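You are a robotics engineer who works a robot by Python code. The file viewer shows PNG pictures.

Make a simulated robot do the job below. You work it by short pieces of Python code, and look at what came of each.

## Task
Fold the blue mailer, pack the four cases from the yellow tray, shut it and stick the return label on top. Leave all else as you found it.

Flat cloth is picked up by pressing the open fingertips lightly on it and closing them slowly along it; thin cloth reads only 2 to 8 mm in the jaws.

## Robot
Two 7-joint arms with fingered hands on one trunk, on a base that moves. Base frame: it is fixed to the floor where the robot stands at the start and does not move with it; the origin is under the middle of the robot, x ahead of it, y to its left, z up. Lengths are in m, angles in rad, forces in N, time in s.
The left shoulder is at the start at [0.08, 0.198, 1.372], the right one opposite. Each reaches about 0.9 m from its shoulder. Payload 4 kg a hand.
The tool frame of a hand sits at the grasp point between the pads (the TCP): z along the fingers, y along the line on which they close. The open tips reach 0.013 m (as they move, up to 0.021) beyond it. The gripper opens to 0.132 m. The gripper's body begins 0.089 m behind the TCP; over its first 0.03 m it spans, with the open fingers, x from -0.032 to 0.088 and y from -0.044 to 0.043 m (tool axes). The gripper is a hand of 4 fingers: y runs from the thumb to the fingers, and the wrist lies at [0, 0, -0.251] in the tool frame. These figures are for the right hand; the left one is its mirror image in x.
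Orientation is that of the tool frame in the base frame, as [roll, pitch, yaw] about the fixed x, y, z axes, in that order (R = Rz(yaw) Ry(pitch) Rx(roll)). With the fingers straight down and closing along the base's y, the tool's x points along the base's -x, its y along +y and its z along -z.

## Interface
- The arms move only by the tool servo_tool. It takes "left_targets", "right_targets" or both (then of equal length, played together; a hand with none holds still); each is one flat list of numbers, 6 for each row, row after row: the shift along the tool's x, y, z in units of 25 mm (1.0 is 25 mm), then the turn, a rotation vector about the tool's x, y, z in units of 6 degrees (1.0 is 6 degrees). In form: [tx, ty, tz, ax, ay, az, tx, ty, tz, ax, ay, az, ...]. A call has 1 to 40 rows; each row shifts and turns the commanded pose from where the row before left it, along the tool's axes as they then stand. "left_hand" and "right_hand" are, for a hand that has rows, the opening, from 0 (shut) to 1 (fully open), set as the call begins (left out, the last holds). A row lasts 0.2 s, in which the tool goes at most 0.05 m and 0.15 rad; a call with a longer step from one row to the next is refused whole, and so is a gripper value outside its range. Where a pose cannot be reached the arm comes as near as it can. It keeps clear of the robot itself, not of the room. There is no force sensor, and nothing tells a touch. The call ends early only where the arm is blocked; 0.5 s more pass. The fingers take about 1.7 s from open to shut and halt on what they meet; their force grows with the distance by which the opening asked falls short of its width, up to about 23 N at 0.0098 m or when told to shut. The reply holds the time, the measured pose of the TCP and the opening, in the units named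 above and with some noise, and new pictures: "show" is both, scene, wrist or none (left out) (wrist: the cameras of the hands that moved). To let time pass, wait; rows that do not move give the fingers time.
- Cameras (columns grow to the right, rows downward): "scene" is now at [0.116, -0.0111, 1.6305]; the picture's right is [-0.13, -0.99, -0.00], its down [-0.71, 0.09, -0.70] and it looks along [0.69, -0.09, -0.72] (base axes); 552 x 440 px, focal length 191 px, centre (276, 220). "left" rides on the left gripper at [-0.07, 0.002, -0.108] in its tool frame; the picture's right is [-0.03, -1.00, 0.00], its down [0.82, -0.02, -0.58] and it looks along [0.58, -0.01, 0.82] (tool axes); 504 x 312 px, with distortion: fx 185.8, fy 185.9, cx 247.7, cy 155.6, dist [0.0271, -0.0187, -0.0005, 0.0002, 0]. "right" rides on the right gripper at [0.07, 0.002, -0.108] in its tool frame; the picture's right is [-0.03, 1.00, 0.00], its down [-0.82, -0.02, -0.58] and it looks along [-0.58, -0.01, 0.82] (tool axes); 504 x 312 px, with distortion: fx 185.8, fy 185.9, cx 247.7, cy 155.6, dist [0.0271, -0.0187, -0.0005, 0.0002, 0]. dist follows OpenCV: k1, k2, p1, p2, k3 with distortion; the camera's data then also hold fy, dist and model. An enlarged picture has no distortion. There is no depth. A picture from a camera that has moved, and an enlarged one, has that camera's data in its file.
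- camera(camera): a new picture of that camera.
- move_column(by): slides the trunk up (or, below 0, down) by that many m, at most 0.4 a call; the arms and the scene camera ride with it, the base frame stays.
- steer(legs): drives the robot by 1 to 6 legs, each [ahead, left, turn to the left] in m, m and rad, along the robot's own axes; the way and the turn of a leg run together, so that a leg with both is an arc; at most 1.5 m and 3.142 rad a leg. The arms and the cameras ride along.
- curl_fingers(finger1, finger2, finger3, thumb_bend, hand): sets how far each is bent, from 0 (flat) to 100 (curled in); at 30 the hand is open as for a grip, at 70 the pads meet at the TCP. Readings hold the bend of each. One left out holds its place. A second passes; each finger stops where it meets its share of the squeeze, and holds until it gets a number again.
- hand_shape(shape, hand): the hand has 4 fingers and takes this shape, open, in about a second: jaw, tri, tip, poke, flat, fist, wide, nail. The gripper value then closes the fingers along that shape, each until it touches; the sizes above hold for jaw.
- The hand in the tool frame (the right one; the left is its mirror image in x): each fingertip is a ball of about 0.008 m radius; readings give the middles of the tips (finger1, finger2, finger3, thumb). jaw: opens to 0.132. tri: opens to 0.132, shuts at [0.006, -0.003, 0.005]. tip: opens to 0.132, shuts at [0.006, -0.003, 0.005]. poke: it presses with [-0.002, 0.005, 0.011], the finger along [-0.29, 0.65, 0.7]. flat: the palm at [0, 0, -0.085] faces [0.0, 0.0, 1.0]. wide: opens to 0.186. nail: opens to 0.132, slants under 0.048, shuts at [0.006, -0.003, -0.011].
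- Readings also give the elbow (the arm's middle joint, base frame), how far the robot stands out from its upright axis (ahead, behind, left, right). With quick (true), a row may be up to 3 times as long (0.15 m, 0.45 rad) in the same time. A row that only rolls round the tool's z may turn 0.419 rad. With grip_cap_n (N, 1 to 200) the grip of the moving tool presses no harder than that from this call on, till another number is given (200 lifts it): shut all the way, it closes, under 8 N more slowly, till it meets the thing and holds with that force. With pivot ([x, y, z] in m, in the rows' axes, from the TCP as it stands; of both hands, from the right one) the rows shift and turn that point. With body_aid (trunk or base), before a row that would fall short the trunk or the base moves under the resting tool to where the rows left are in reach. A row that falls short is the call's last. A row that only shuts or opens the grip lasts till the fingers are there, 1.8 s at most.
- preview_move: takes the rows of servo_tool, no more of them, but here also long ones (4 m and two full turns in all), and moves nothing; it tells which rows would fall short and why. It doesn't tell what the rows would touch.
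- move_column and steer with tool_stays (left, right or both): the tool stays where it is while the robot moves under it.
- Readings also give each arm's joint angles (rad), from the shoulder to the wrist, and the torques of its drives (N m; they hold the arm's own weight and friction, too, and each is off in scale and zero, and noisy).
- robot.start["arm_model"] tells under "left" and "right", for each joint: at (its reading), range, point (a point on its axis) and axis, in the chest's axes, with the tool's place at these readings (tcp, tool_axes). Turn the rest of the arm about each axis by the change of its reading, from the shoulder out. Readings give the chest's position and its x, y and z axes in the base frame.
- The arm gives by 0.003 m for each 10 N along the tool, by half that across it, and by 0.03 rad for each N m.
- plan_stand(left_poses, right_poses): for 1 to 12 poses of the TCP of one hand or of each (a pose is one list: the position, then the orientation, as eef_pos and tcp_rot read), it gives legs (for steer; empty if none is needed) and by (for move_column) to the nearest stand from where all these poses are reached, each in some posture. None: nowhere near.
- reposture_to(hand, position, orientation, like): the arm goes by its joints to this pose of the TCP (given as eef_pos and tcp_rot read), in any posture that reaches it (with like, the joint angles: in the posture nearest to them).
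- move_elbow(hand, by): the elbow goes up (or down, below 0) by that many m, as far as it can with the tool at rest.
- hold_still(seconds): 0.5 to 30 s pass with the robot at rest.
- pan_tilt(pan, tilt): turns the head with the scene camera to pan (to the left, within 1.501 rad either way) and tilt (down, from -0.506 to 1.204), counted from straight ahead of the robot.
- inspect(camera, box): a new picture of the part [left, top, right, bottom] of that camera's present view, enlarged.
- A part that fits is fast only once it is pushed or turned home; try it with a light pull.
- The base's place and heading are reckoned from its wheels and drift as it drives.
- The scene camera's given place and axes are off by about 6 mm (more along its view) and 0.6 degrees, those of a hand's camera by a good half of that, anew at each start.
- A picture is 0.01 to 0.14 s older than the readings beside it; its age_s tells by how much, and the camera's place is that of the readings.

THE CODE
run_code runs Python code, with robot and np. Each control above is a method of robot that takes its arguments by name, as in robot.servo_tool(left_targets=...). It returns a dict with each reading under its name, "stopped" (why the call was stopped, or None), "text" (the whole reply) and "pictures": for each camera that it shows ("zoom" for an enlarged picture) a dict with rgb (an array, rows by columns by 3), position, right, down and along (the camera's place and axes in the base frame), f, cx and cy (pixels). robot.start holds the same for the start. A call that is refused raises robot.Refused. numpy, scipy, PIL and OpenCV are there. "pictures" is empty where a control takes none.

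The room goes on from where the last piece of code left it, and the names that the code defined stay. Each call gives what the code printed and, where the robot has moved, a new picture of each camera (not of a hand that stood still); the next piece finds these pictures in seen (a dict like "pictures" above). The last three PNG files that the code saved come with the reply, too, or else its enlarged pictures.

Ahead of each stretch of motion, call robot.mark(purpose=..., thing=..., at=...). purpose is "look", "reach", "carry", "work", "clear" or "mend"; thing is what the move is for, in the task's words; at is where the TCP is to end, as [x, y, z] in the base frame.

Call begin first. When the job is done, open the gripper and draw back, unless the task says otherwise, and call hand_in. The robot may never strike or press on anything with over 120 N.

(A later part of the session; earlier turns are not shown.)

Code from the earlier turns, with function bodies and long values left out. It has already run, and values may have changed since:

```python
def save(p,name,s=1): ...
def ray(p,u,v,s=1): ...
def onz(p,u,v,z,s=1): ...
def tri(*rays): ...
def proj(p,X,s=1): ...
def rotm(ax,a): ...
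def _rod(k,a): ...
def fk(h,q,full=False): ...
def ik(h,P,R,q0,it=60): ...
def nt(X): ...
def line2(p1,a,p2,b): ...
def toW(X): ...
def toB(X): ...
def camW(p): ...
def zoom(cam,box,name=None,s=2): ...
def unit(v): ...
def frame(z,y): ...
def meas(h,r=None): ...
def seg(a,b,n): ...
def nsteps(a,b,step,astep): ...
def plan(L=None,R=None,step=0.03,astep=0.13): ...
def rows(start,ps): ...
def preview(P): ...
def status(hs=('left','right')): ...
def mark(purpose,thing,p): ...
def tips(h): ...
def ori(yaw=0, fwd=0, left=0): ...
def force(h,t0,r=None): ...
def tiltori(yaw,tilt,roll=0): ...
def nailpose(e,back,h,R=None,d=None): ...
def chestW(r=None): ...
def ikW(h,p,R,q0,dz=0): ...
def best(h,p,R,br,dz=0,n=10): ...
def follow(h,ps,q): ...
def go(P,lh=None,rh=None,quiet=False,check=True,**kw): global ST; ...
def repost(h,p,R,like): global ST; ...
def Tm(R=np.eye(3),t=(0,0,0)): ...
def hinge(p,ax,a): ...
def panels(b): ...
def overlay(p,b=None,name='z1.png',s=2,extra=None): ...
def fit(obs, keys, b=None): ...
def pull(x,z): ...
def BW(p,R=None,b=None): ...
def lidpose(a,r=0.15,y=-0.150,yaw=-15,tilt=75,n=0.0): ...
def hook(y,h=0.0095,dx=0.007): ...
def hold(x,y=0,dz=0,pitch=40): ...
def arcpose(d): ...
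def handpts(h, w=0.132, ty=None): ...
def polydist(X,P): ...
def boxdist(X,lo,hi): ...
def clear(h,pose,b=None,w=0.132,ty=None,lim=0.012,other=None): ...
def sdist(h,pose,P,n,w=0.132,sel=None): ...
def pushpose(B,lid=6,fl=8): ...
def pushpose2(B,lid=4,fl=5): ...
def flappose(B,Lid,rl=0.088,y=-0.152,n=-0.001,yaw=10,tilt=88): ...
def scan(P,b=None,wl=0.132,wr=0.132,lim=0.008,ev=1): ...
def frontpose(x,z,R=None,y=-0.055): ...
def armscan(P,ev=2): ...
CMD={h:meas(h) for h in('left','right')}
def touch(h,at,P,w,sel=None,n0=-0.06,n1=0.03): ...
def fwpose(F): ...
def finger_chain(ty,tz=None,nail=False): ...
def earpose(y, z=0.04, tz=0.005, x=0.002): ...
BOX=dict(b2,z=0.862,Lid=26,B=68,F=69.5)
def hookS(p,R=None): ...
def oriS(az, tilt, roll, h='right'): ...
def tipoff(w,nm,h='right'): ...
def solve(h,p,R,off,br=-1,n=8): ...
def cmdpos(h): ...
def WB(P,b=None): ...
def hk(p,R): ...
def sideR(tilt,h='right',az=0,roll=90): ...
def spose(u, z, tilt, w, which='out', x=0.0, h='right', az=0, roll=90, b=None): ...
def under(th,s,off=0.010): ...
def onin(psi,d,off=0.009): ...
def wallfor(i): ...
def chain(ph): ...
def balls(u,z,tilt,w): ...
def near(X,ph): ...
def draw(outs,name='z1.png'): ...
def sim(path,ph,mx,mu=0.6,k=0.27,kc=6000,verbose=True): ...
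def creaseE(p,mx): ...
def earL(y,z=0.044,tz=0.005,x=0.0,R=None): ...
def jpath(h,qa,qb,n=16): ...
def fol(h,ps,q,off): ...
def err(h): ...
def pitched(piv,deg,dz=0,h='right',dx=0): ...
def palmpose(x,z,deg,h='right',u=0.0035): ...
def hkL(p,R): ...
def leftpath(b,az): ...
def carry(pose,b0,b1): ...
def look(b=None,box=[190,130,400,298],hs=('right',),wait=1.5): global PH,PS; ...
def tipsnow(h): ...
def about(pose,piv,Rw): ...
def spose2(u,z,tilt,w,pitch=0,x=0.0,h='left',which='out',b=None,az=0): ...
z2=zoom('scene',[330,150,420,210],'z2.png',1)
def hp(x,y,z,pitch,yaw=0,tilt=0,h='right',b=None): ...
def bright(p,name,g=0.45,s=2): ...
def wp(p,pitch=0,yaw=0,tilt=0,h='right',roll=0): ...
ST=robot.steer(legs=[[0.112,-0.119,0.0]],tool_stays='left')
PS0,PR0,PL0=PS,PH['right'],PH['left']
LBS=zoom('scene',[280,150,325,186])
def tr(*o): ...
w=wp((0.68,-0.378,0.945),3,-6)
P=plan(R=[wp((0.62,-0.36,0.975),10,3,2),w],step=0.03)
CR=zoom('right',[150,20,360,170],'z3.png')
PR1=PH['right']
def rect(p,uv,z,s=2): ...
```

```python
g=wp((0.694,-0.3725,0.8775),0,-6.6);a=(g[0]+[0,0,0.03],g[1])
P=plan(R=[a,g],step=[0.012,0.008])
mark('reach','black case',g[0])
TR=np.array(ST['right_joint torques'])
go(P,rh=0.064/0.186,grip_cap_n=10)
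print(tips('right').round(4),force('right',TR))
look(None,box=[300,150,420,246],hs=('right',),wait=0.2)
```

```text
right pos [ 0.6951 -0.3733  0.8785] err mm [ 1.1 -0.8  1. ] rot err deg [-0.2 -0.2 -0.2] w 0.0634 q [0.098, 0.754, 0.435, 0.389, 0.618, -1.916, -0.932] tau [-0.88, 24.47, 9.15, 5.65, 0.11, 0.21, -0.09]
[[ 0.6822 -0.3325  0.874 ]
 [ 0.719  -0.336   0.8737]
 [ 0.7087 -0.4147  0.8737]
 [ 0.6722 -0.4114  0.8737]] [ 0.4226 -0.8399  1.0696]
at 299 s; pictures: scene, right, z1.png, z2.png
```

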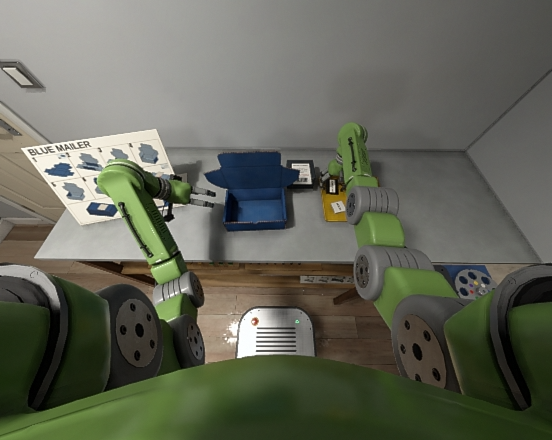

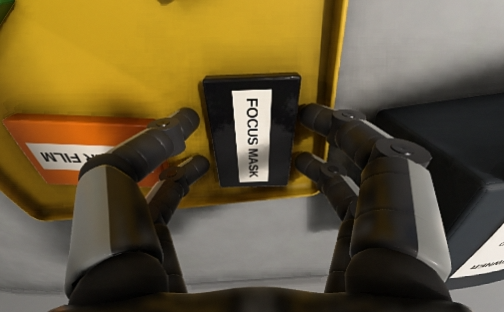

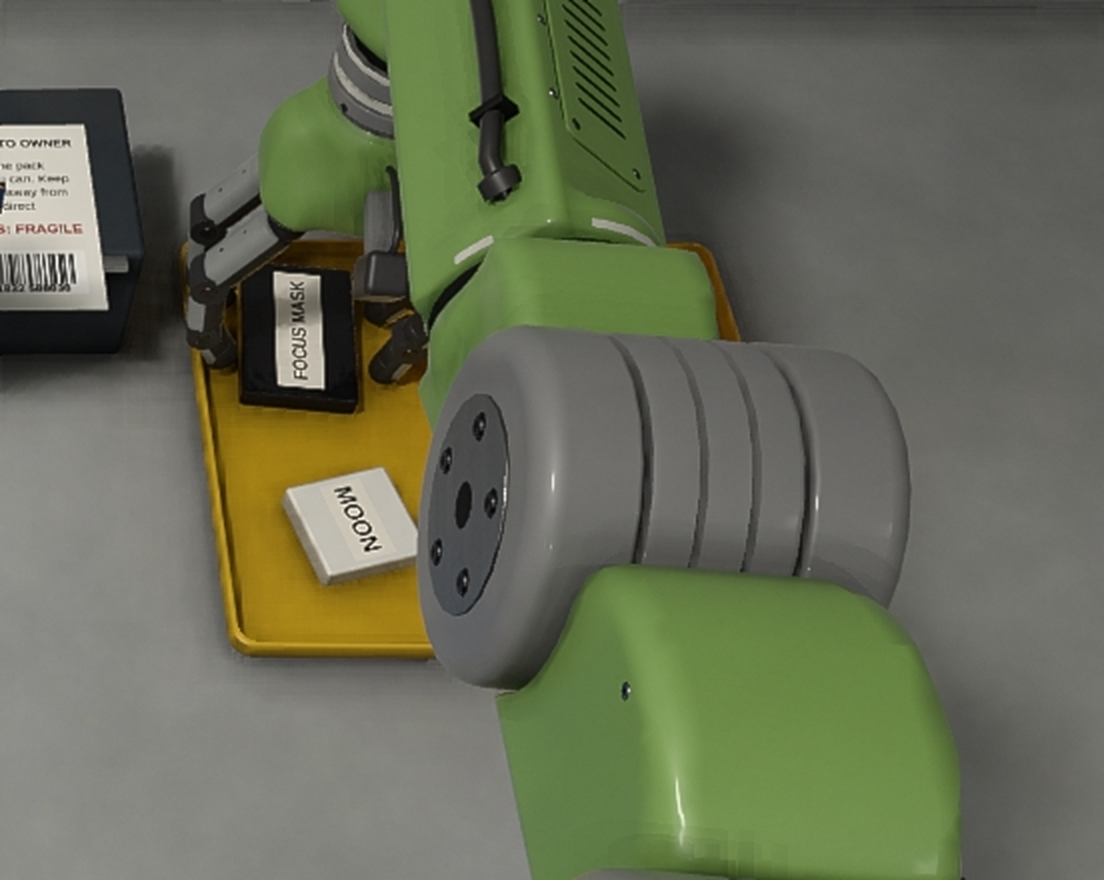

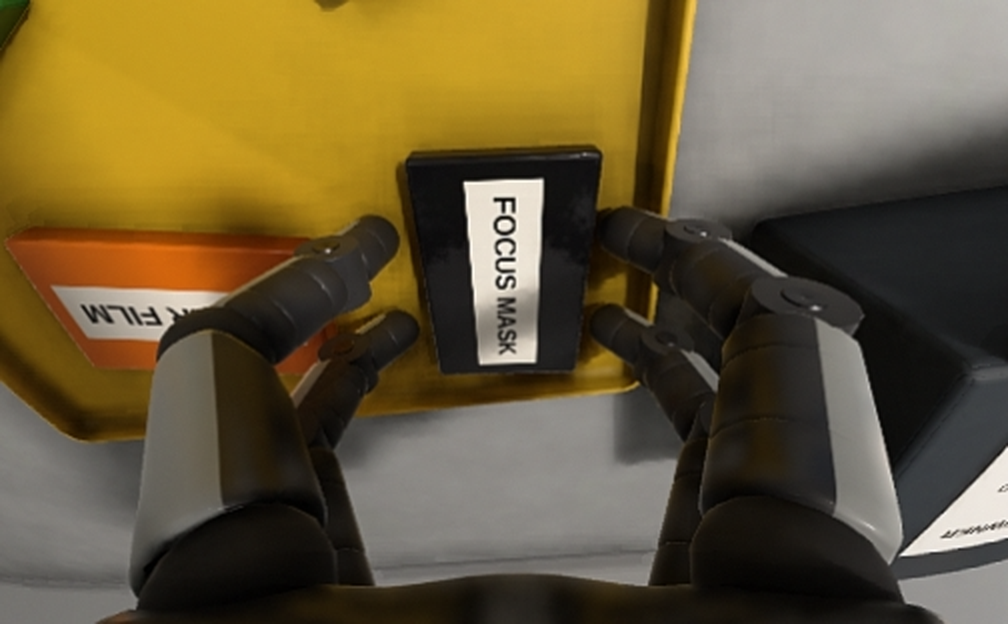

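```python
for a,b_ in [((602,155),(640,214)),((405,159),(376,217)),((574,371),(606,535)),((442,374),(403,539)),((464,181),(455,249)),((543,178),(562,246)),((479,365),(463,521))]:
    print(tr((PH['right'],*a,2),(CR,*b_,2)))
```

```text
(array([ 0.6532, -0.338 ,  0.877 ]), np.float64(0.1))
(array([ 0.648 , -0.3939,  0.87  ]), np.float64(0.1))
(array([ 0.7367, -0.3472,  0.8756]), np.float64(0.1))
(array([ 0.734 , -0.4033,  0.8716]), np.float64(0.8))
(array([ 0.6565, -0.3777,  0.8713]), np.float64(0.2))
(array([ 0.647 , -0.3571,  0.9113]), np.float64(0.1))
(array([ 0.725 , -0.3851,  0.8785]), np.float64(0.4))
at 299 s; pictures: none, as the robot has not moved
```

```python
g=(CMD['right'][0]+[0,0.0015,-0.002],CMD['right'][1])
go({'right':[g]},check=False,quiet=True)
go({'right':[g]},rh=0,check=False,quiet=True);print(ST['right_grip_width'],tips('right').round(4),force('right',TR))
mark('carry','black case',BW([-0.005,0.037,0.015]))
go(plan(R=[(g[0]+[-0.003,-0.002,0.03],g[1])],step=0.01),check=False)
look(None,box=[300,150,420,246],hs=('right',),wait=0.1)
```

```text
0.0523 [[ 0.6822 -0.3344  0.8739]
 [ 0.7181 -0.3404  0.8739]
 [ 0.7094 -0.4082  0.8728]
 [ 0.6725 -0.4028  0.8725]] [0.7403 1.122  5.1888]
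right pos [ 0.6912 -0.3723  0.9069] err mm [0.2 0.7 1.4] rot err deg [-0.2 -0.  -0.4] w 0.0512 q [0.094, 0.702, 0.56, 0.393, 0.674, -2.023, -0.874] tau [-0.21, 27.46, 9.84, 6.13, 0.01, -0.05, -0.1]
at 302 s; pictures: scene, right, z1.png, z2.png
```

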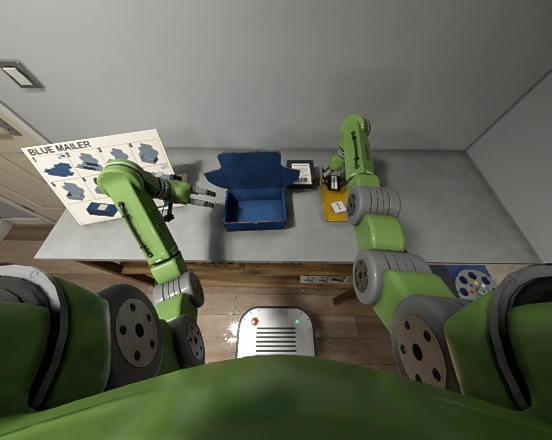

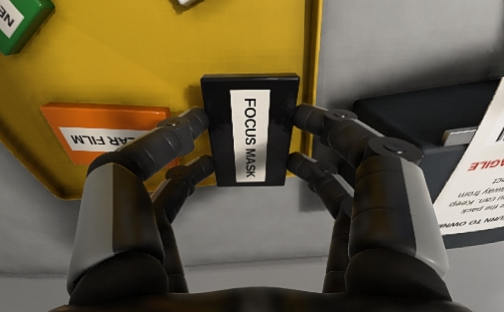

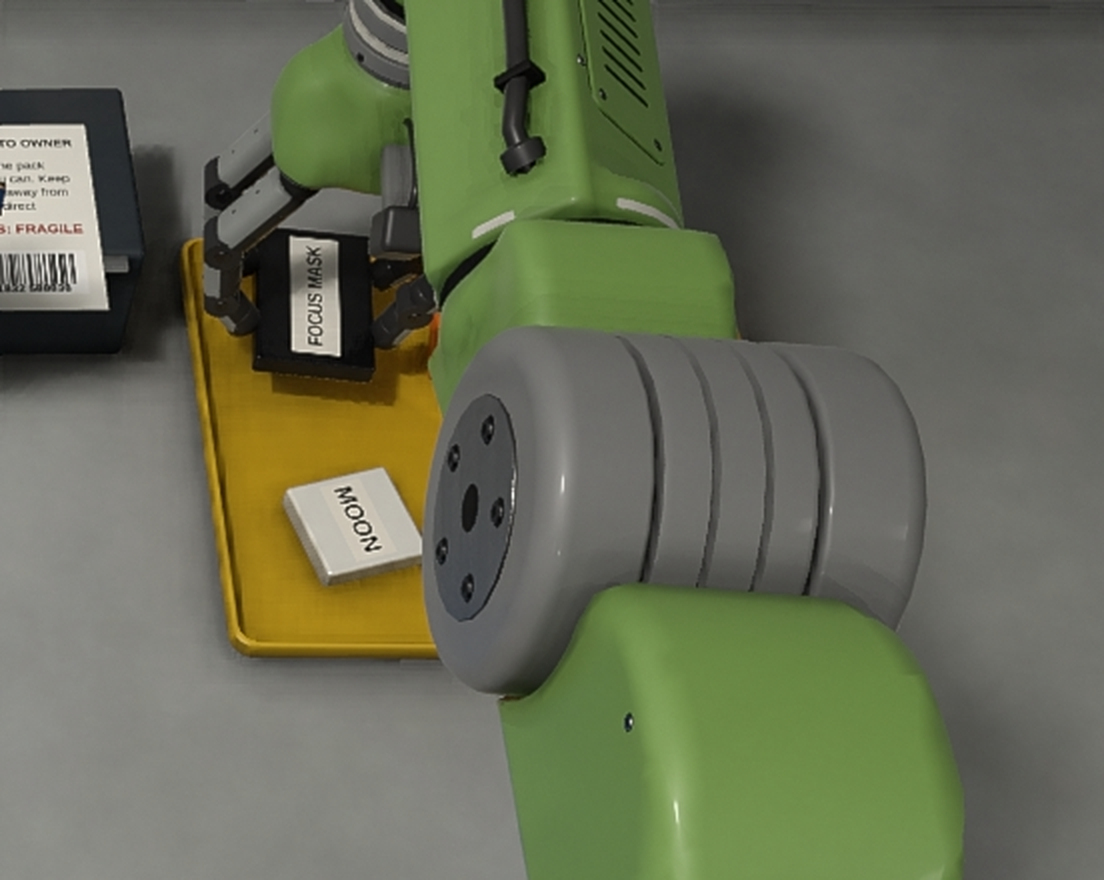

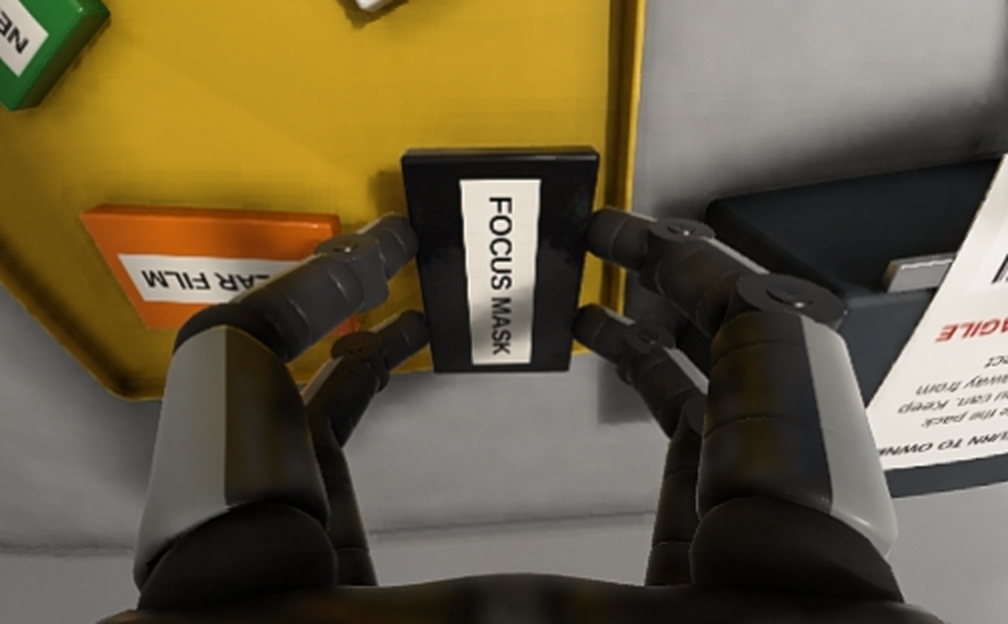

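```python
BOX.update(x=0.5505,y=-0.036,yaw=0.8,Lid=6.5)
hov=hp(-0.012,0.035,0.10,4,0,3)
P=plan(R=[wp((0.655,-0.365,0.945),2,-5),wp((0.60,-0.33,0.97),4,-3),wp((0.55,-0.25,0.98),6,-1),wp((0.535,-0.14,0.98),6,0,2),wp((0.535,-0.04,0.975),5,0.8,3),hov],step=0.03)
scan(P,wl=0.06,wr=0.056,lim=0.015);armscan(P,4)
go(P)
look(BOX,box=[190,140,330,252],hs=('right','left'),wait=0.1);overlay(PH['right'],BOX,'z2.png')
```

```text
r 0 [ 0.673 -0.369  0.925] [ 0.1   0.53  0.76  0.45  0.74 -2.14 -0.82] j3 [ 0.19 -0.32  1.17] j4 [ 0.36 -0.34  1.16] 
r 4 [ 0.6  -0.33  0.97] [ 0.03  0.04  1.28  0.63  0.91 -2.41 -0.64] j3 [ 0.11 -0.31  1.15] j4 [ 0.29 -0.32  1.14] 
r 8 [ 0.55 -0.25  0.98] [-0.16 -0.25  1.5   0.76  0.93 -2.45 -0.46] j3 [ 0.07 -0.32  1.15] j4 [ 0.24 -0.29  1.13] 
r 12 [ 0.535 -0.14   0.98 ] [-0.39 -0.19  1.49  0.69  0.9  -2.39 -0.27] j3 [ 0.08 -0.33  1.15] j4 [ 0.24 -0.26  1.14] 
r 16 [ 0.535 -0.04   0.975] [-0.57  0.07  1.32  0.54  0.84 -2.3  -0.17] j3 [ 0.12 -0.31  1.15] j4 [ 0.26 -0.22  1.15] 
r 18 [ 0.538 -0.001  0.962] [-0.63  0.22  1.18  0.47  0.8  -2.23 -0.16] j3 [ 0.14 -0.29  1.15] j4 [ 0.28 -0.19  1.16] 
right pos [ 0.5371 -0.002   0.9611] err mm [-0.9 -0.8 -0.9] rot err deg [-0.1  0.2 -0.2] w 0.0511 q [-0.628, 0.216, 1.168, 0.494, 0.806, -2.244, -0.15] tau [0.2, 21.12, 10.28, 6.64, -0.01, 0.22, -0.13]
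at 307 s; pictures: scene, right, z1.png, z3.png, z2.png
```

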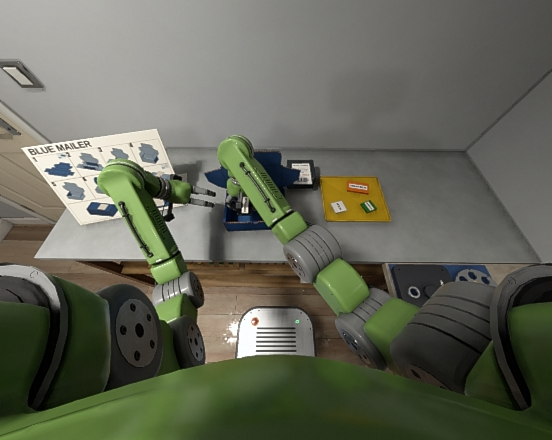

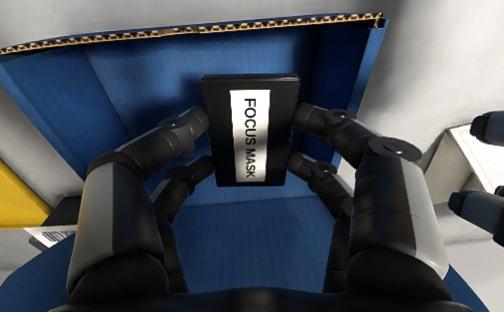

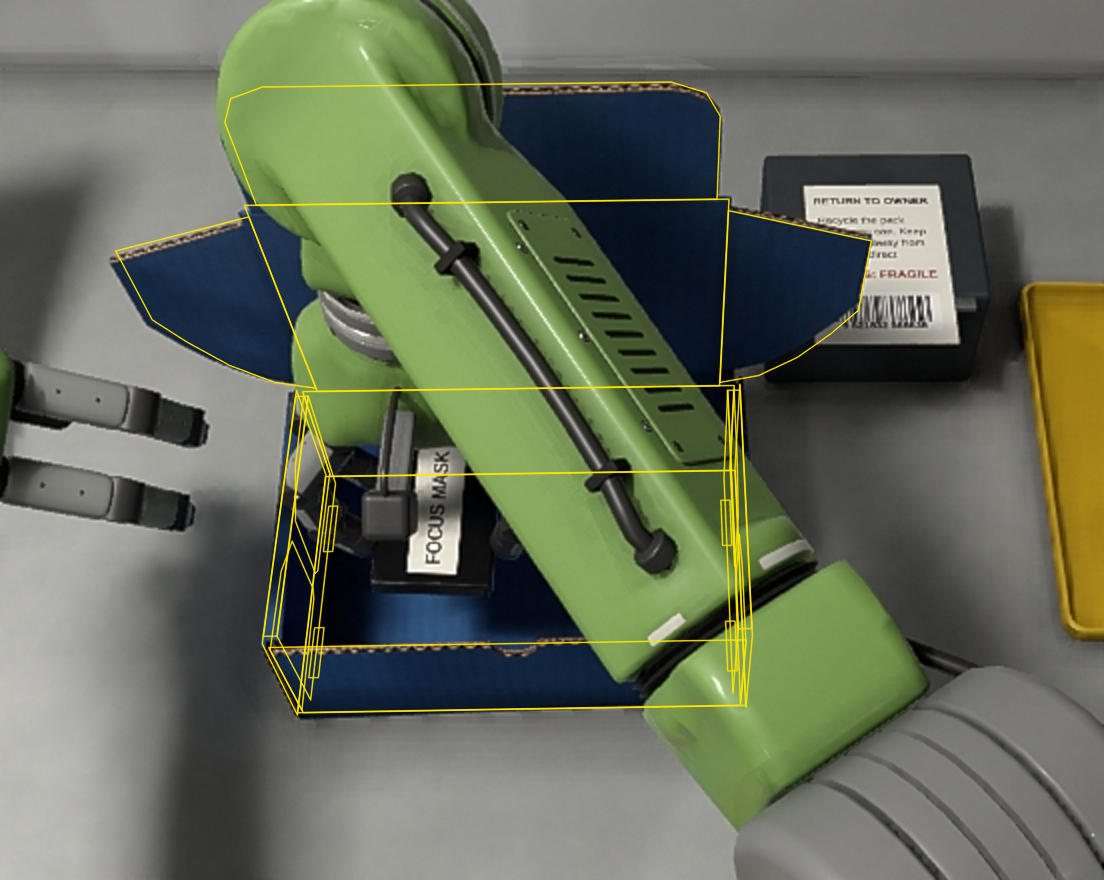

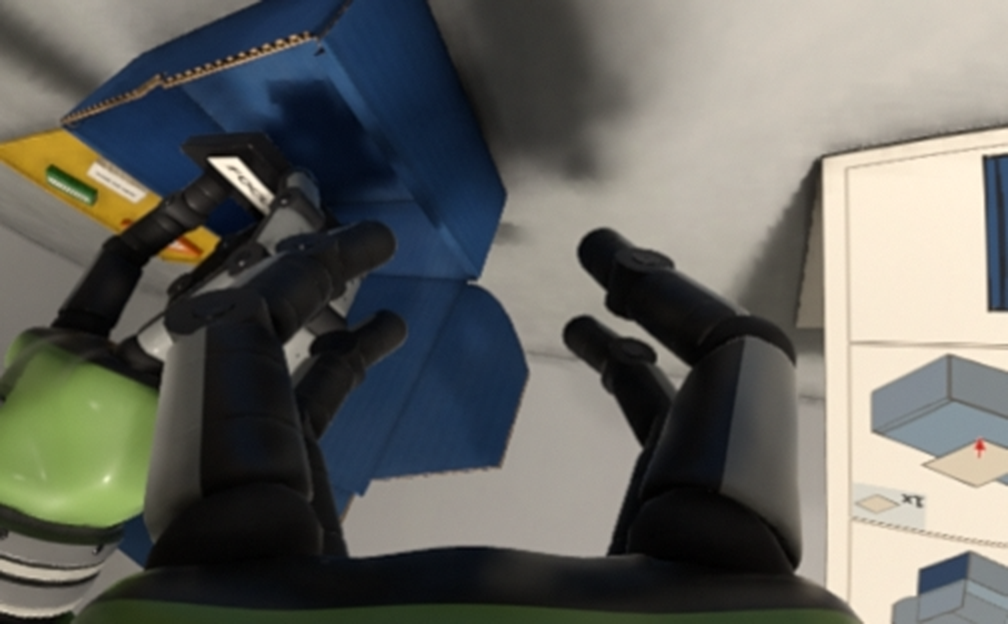

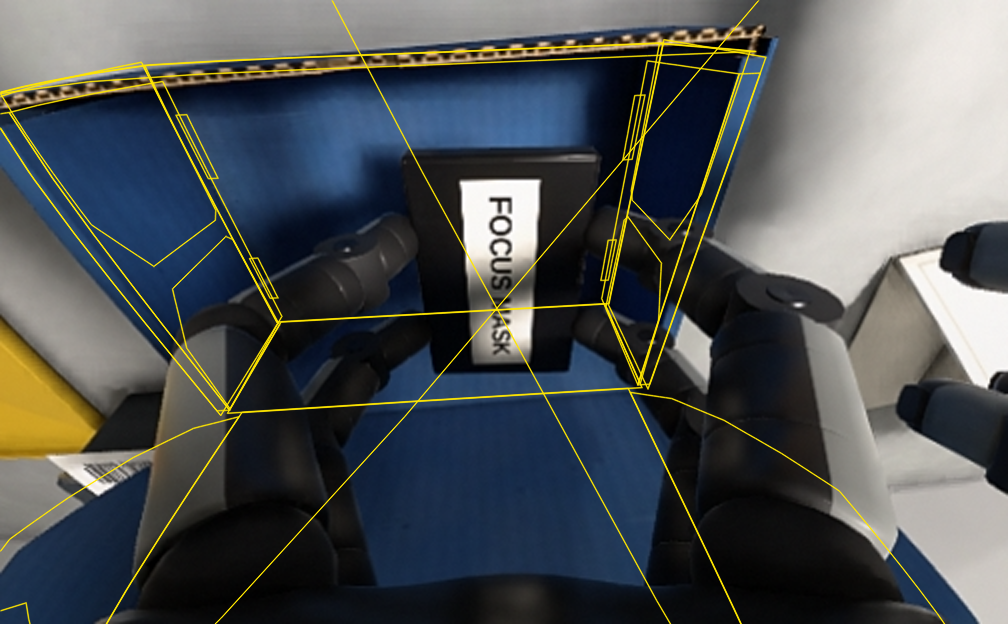

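```python
d=hp(-0.004,0.038,0.0155,2,0,2)
P=plan(R=[hp(-0.006,0.037,0.035,3,0,3),d],step=[0.02,0.008]);scan(P,wl=0.06,wr=0.062,lim=0.005)
TR=np.array(ST['right_joint torques'])
go(P);print(force('right',TR),WB(tips('right')).round(4))
go({'right':[d]},rh=0.064/0.186,check=False,quiet=True);print(ST['right_grip_width'])
up=hp(-0.012,0.03,0.105,4,0,3);hv=wp((0.684,-0.482,0.925),0,-102)
mark('reach','orange case',(0.687,-0.485,0.877))
P=plan(R=[hp(-0.006,0.037,0.045,3,0,3),up,wp((0.535,-0.12,0.98),5,0,2),wp((0.555,-0.28,0.98),4,-15),wp((0.635,-0.42,0.965),0,-65),hv],step=[0.015,0.03,0.04,0.04,0.04,0.03],astep=0.14)
scan(P,wl=0.06,wr=0.064,lim=0.005);armscan(P,4)
go(P)
look(BOX,box=[210,140,400,292],hs=('right','left'),wait=0.1)
```

```text
6 {'right': {'floor': ('thtip', 0), 'table': ('thtip', 3)}}
right pos [0.546  0.0023 0.8791] err mm [-0.   0.3  1.6] rot err deg [-0.  -0.  -0.3] w 0.0511 q [-0.625, 0.312, 0.901, 0.476, 0.672, -2.007, -0.293] tau [-0.08, 21.64, 10.02, 6.92, -0.01, 0.06, -0.08]
[ 0.8022  0.5364 -1.0597] [[-0.0227  0.0723  0.0134]
 [ 0.0146  0.0715  0.0141]
 [ 0.0146  0.0045  0.011 ]
 [-0.0227  0.0056  0.011 ]]
0.0656
r 0 [0.545 0.001 0.892] [-0.62  0.28  0.95  0.49  0.7  -2.04 -0.28] j3 [ 0.14 -0.29  1.15] j4 [ 0.28 -0.19  1.13] 
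r 4 [ 0.538 -0.006  0.967] [-0.62  0.2   1.19  0.49  0.82 -2.26 -0.15] j3 [ 0.13 -0.29  1.15] j4 [ 0.27 -0.19  1.16] 
r 8 [ 0.539 -0.152  0.98 ] [-0.36 -0.16  1.48  0.66  0.92 -2.42 -0.24] j3 [ 0.08 -0.32  1.15] j4 [ 0.24 -0.26  1.14] 
r 12 [ 0.555 -0.28   0.98 ] [-0.09 -0.2   1.51  0.67  0.93 -2.47 -0.27] j3 [ 0.07 -0.32  1.15] j4 [ 0.24 -0.3   1.14] 
r 16 [ 0.601 -0.36   0.971] [ 0.09  0.1   1.34  0.45  0.87 -2.36 -0.02] j3 [ 0.12 -0.31  1.15] j4 [ 0.29 -0.33  1.16] 
r 20 [ 0.645 -0.432  0.957] [ 0.22  0.46  1.03  0.27  0.77 -2.19  0.25] j3 [ 0.18 -0.33  1.17] j4 [ 0.35 -0.37  1.19] 
r 24 [ 0.684 -0.482  0.925] [ 0.29  0.83  0.57  0.17  0.62 -1.92  0.54] j3 [ 0.23 -0.35  1.2 ] j4 [ 0.39 -0.4   1.21] 
right pos [ 0.6832 -0.4823  0.926 ] err mm [-0.8 -0.3  1. ] rot err deg [-0.1  0.3 -0. ] w 0.0646 q [0.278, 0.824, 0.609, 0.138, 0.613, -1.913, 0.545] tau [0.79, 27.39, 10.32, 6.06, 0.08, -0.02, -0.15]
at 316 s; pictures: scene, right, z1.png, z2.png, z3.png
```

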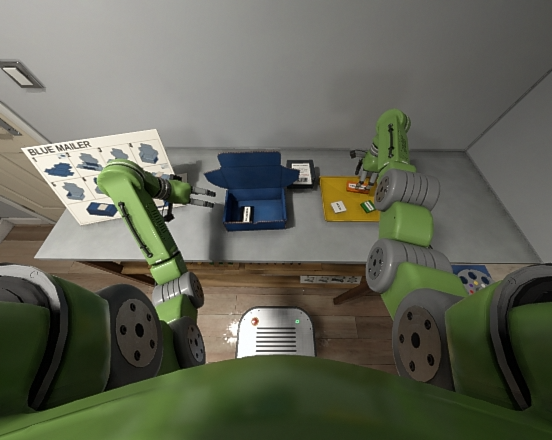

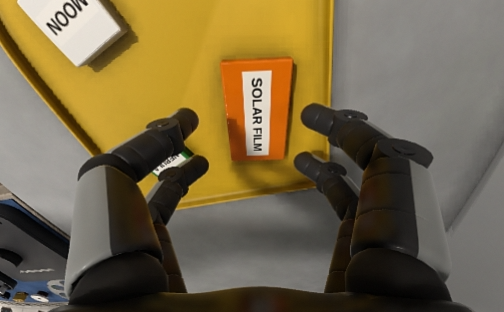

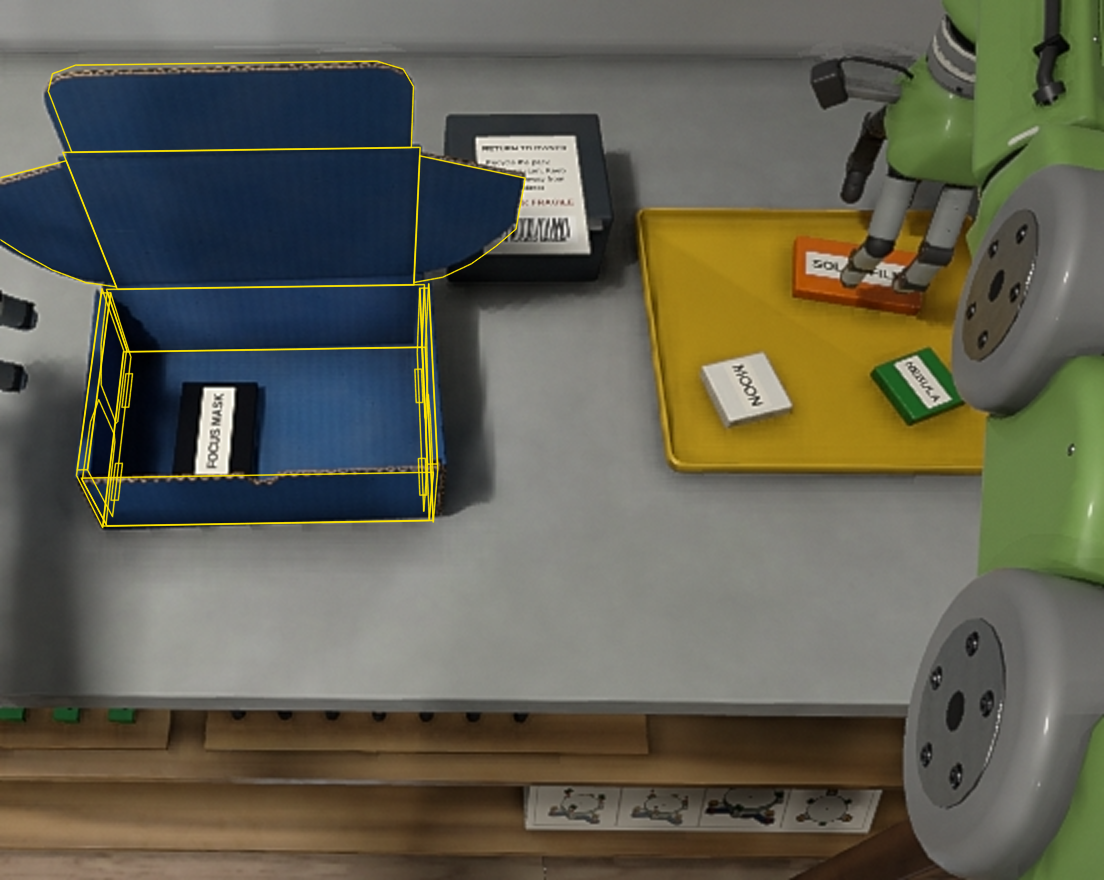

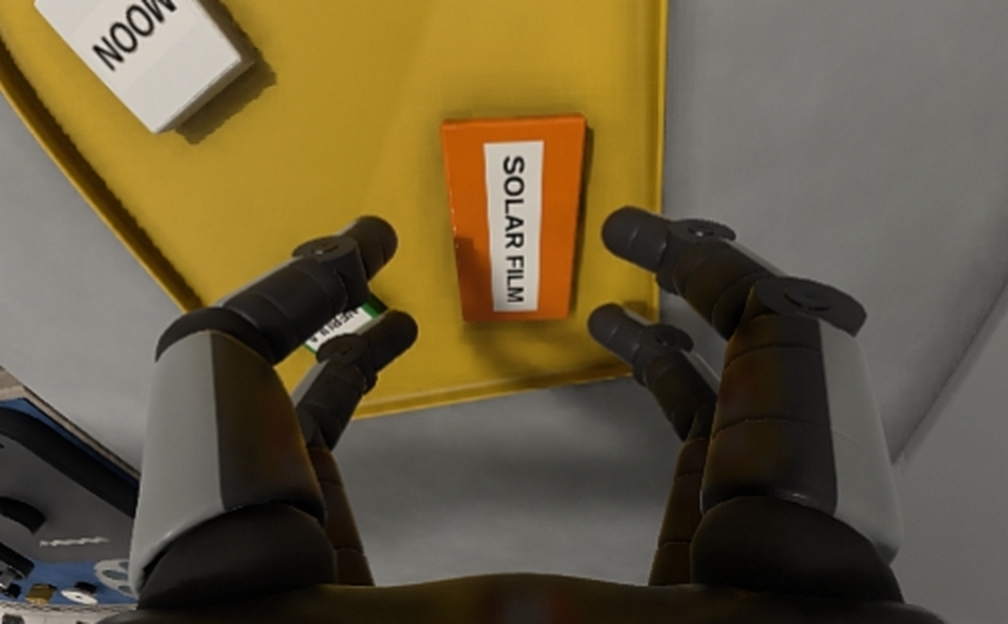

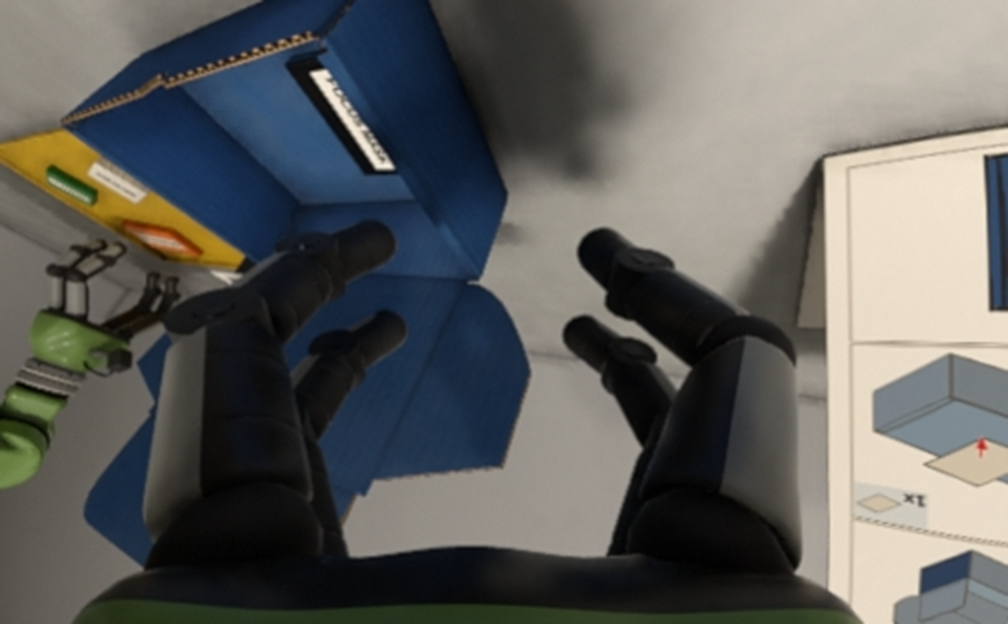

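```python
Q=rect(PH['right'],[(569,317),(464,321),(441,127),(586,121)],0.877)
c=Q.mean(0);e2=(Q[0]-Q[3]+Q[1]-Q[2]);yw=np.degrees(np.arctan2(e2[1],e2[0]))
print('white');Qw=rect(PS,[(701,367),(762,352),(793,403),(730,418)],0.879)
print('green');Qg=rect(PS,[(872,371),(929,347),(966,397),(909,417)],0.877)
g=wp((c[0],c[1],0.877),0,yw);print(g[0],yw)
assert abs(yw+101)<5 and np.linalg.norm(c[:2]-[0.687,-0.485])<0.008
mark('reach','orange case',g[0]);TR=np.array(ST['right_joint torques'])
go(plan(R=[(g[0]+[0,0,0.022],g[1]),g],step=[0.014,0.008]),rh=0.068/0.186);print(force('right',TR),tips('right').round(4))
go({'right':[g]},rh=0,check=False,quiet=True);print(ST['right_grip_width'])
mark('carry','orange case',BW([-0.002,-0.041,0.0155]))
go(plan(R=[(g[0]+[-0.004,0.002,0.028],g[1])],step=0.01),check=False)
look(None,box=[300,150,420,246],hs=('right',),wait=0.1)
```

```text
c [ 0.6922 -0.4838  0.877 ] e1 0.0556 168.9 e2 0.093 -100.9
white
c [ 0.5791 -0.3845  0.879 ] e1 0.0494 -74.8 e2 0.0472 17.9
green
c [ 0.5815 -0.5126  0.877 ] e1 0.0505 -67.6 e2 0.0457 21.6
[ 0.6922 -0.4838  0.877 ] -100.94296080578364
right pos [ 0.6943 -0.4861  0.8774] err mm [ 2.2 -2.3  0.4] rot err deg [ 0.  -0.2 -0.3] w 0.0674 q [0.279, 0.993, 0.26, 0.199, 0.536, -1.742, 0.447] tau [-1.3, 27.09, 9.02, 5.38, 0.08, 0.28, -0.15]
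[-1.3717 -0.126   2.433 ] [[ 0.7391 -0.4769  0.8723]
 [ 0.7309 -0.5119  0.8727]
 [ 0.6499 -0.4955  0.8724]
 [ 0.6559 -0.4599  0.872 ]]
0.0521
right pos [ 0.6883 -0.4819  0.9052] err mm [ 0.2 -0.   0.2] rot err deg [ 0.2 -0.1 -0.3] w 0.0506 q [0.278, 0.862, 0.407, 0.295, 0.611, -1.899, 0.52] tau [-0.55, 28.37, 10.21, 6.41, 0.0, 0.0, -0.02]
at 320 s; pictures: scene, right, z1.png, z2.png
```

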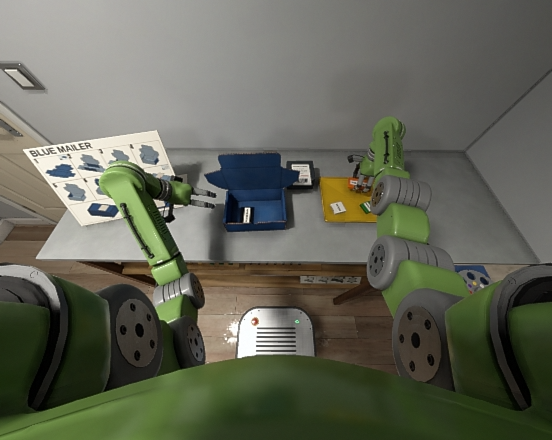

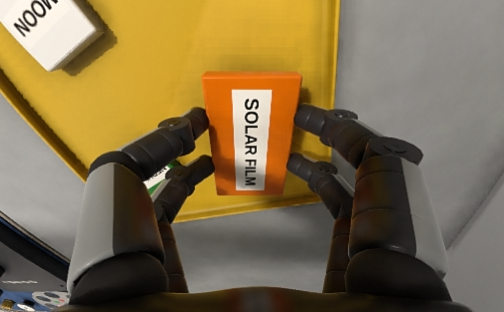

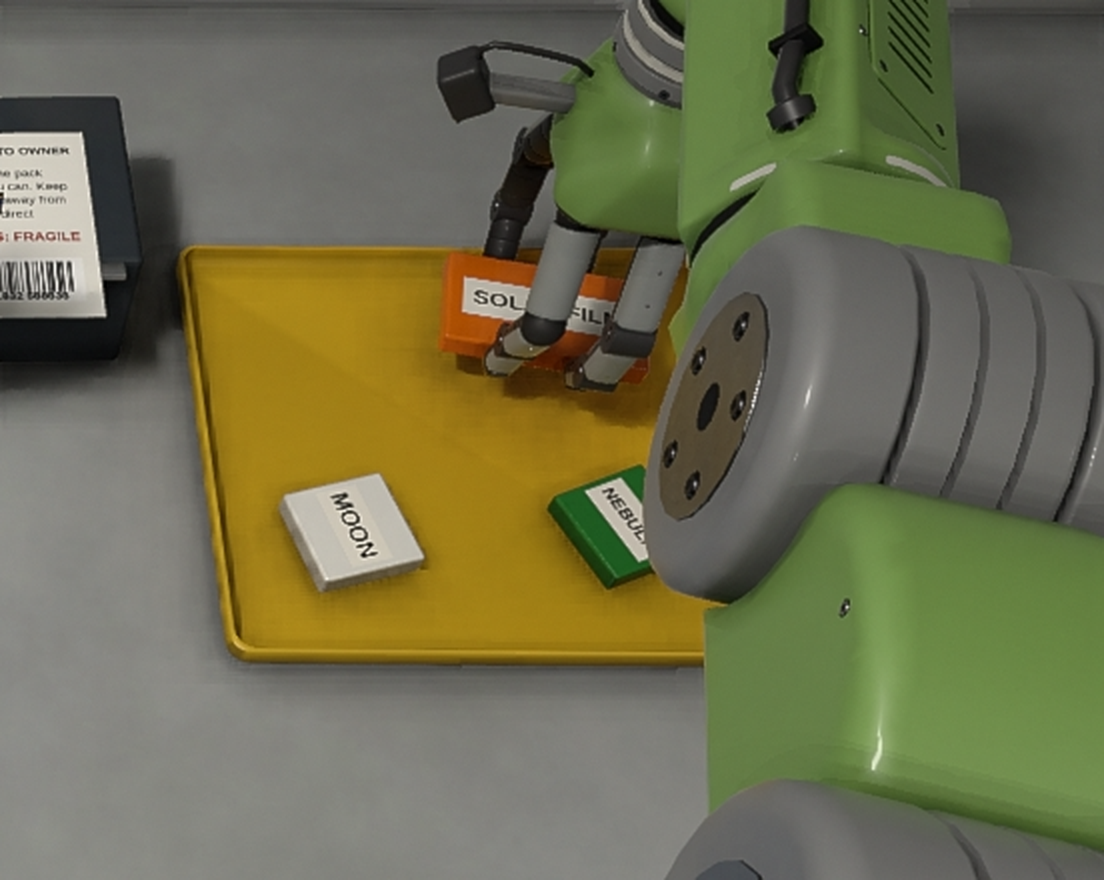

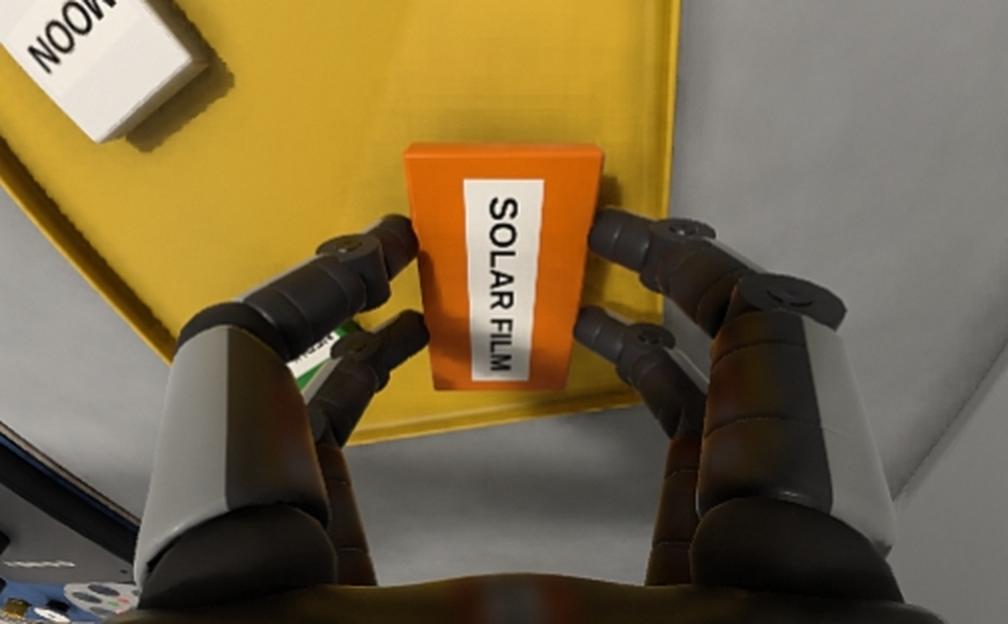

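```python
hov=hp(-0.010,-0.042,0.10,4,0,-2);d=hp(-0.003,-0.042,0.0155,2,0,-2)
P=plan(R=[wp((0.655,-0.45,0.945),0,-82),wp((0.59,-0.37,0.972),2,-45),wp((0.548,-0.26,0.98),5,-10),wp((0.535,-0.13,0.98),5,0.8,-1),hov,hp(-0.005,-0.042,0.035,3,0,-3),d],step=[0.025,0.035,0.035,0.035,0.025,0.02,0.008],astep=0.14)
scan(P,wl=0.06,wr=0.062,lim=0.004)
go(P);print(force('right',TR),WB(tips('right')).round(4))
look(BOX,box=[190,140,330,252],hs=('right',),wait=0.0)
```

```text
23 {'right': {'sR': ('f31', 4), 'iR': ('th1', 3)}}
24 {'right': {'sR': ('th1', 3), 'iR': ('th1', 3)}}
25 {'right': {'sR': ('th0', 2), 'iR': ('th0', 2)}}
26 {'right': {'floor': ('f1tip', 0), 'sR': ('f30', 3), 'iR': ('th0', 2), 'table': ('f1tip', 3)}}
right pos [ 0.5497 -0.0773  0.8796] err mm [1.6 0.7 2.1] rot err deg [ 0.2  0.2 -0.1] w 0.0505 q [-0.515, 0.148, 0.932, 0.695, 0.73, -2.197, -0.305] tau [0.86, 18.23, 8.51, 4.92, -0.46, -0.1, -0.08]
[-1.6683  1.5812 10.5729] [[-0.0192 -0.0073  0.0111]
 [ 0.0161 -0.0083  0.0117]
 [ 0.0167 -0.0754  0.0144]
 [-0.0191 -0.0742  0.013 ]]
at 326 s; pictures: scene, right, z1.png, z2.png
```

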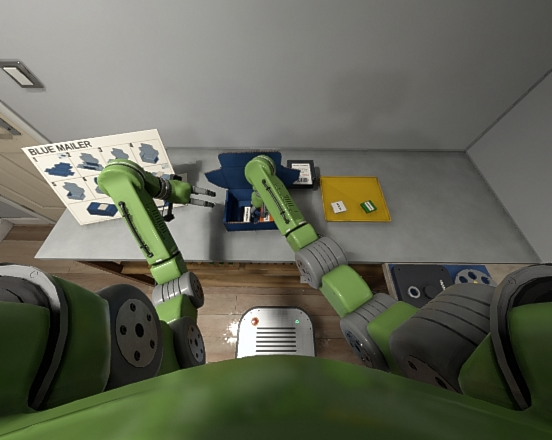

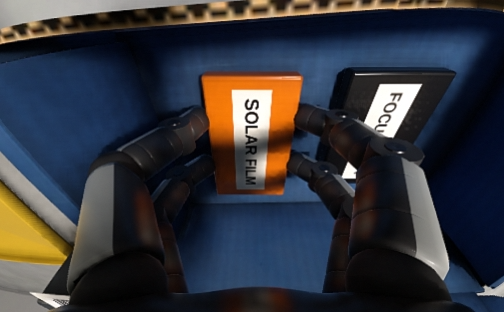

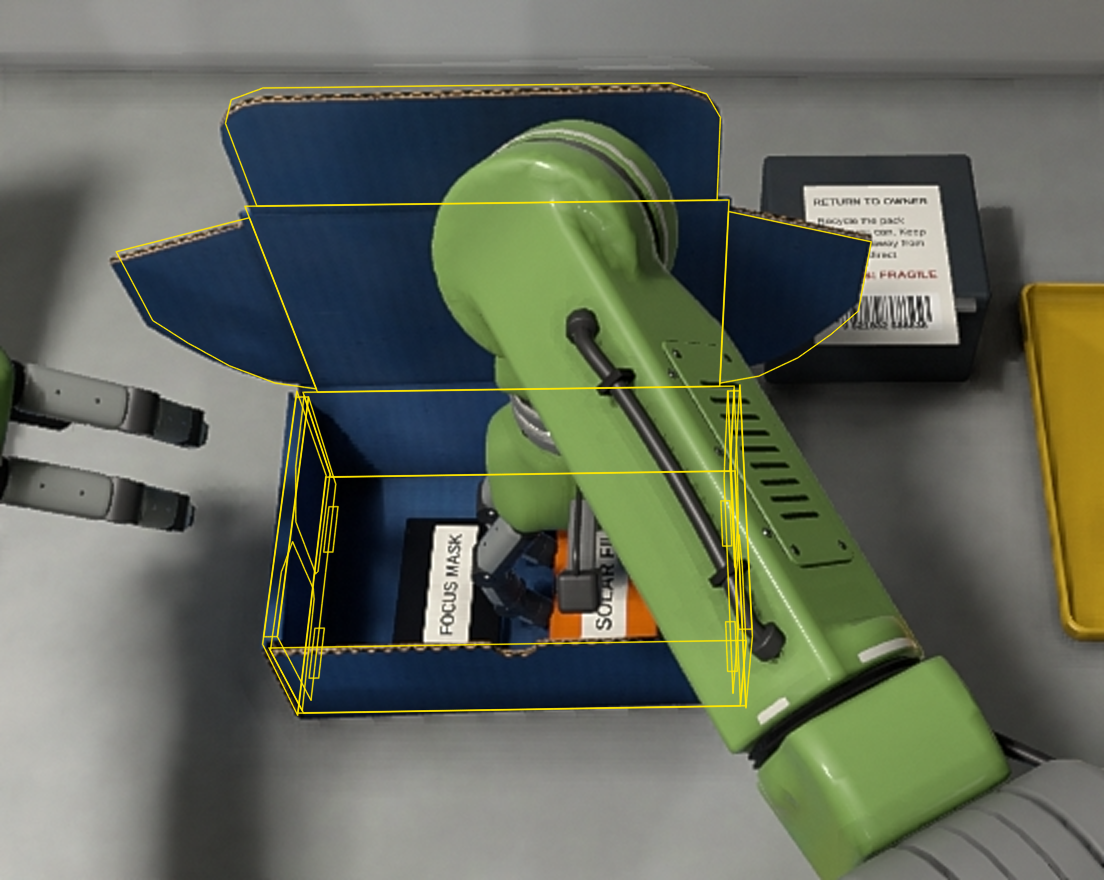

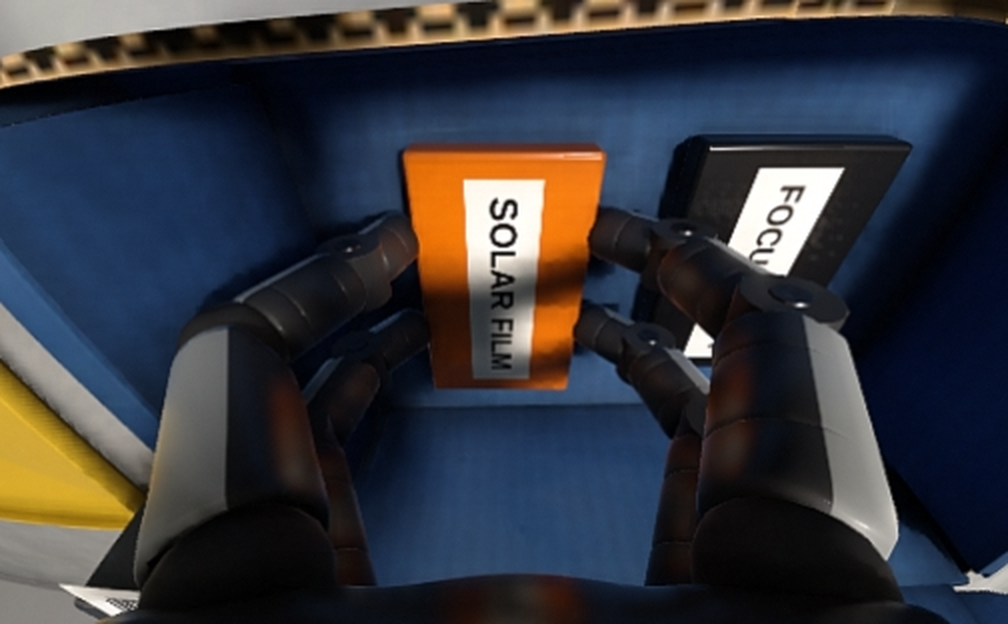

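```python
go({'right':[d]},rh=0.061/0.186,check=False,quiet=True);print(ST['right_grip_width'])
hv=wp((0.578,-0.383,0.925),0,16)
mark('reach','white case',(0.579,-0.3845,0.877))
P=plan(R=[hp(-0.005,-0.04,0.045,3,0,-3),hp(-0.012,-0.042,0.10,4,0,-2),wp((0.538,-0.14,0.98),5,2,0),wp((0.555,-0.28,0.975),3,10),wp((0.572,-0.36,0.955),1,15),hv],step=[0.015,0.03,0.035,0.04,0.035,0.02],astep=0.14)
scan(P,wl=0.06,wr=0.061,lim=0.002);armscan(P,5)
go(P)
look(BOX,box=[210,140,400,292],hs=('right',),wait=0.1)
```

```text
0.0596
r 0 [ 0.547 -0.077  0.892] [-0.52  0.14  0.97  0.7   0.74 -2.24 -0.28] j3 [ 0.13 -0.3   1.15] j4 [ 0.27 -0.22  1.11] 
r 5 [ 0.538 -0.14   0.98 ] [-0.4  -0.1   1.34  0.78  0.97 -2.52 -0.22] j3 [ 0.09 -0.32  1.15] j4 [ 0.25 -0.25  1.13] 
r 10 [ 0.561 -0.307  0.968] [-0.01 -0.09  1.26  0.85  1.09 -2.63 -0.68] j3 [ 0.09 -0.31  1.15] j4 [ 0.26 -0.31  1.12] 
r 14 [ 0.578 -0.383  0.925] [ 0.15  0.09  0.97  0.89  1.01 -2.53 -0.99] j3 [ 0.12 -0.31  1.15] j4 [ 0.28 -0.34  1.1 ] 
right pos [ 0.5806 -0.3828  0.9252] err mm [2.6 0.2 0.2] rot err deg [ 0.1 -0.2 -0.2] w 0.0607 q [0.143, 0.08, 1.002, 0.852, 0.988, -2.503, -1.007] tau [-0.39, 18.36, 9.76, 5.96, 0.03, 0.0, -0.07]
at 332 s; pictures: scene, right, z1.png, z2.png
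```

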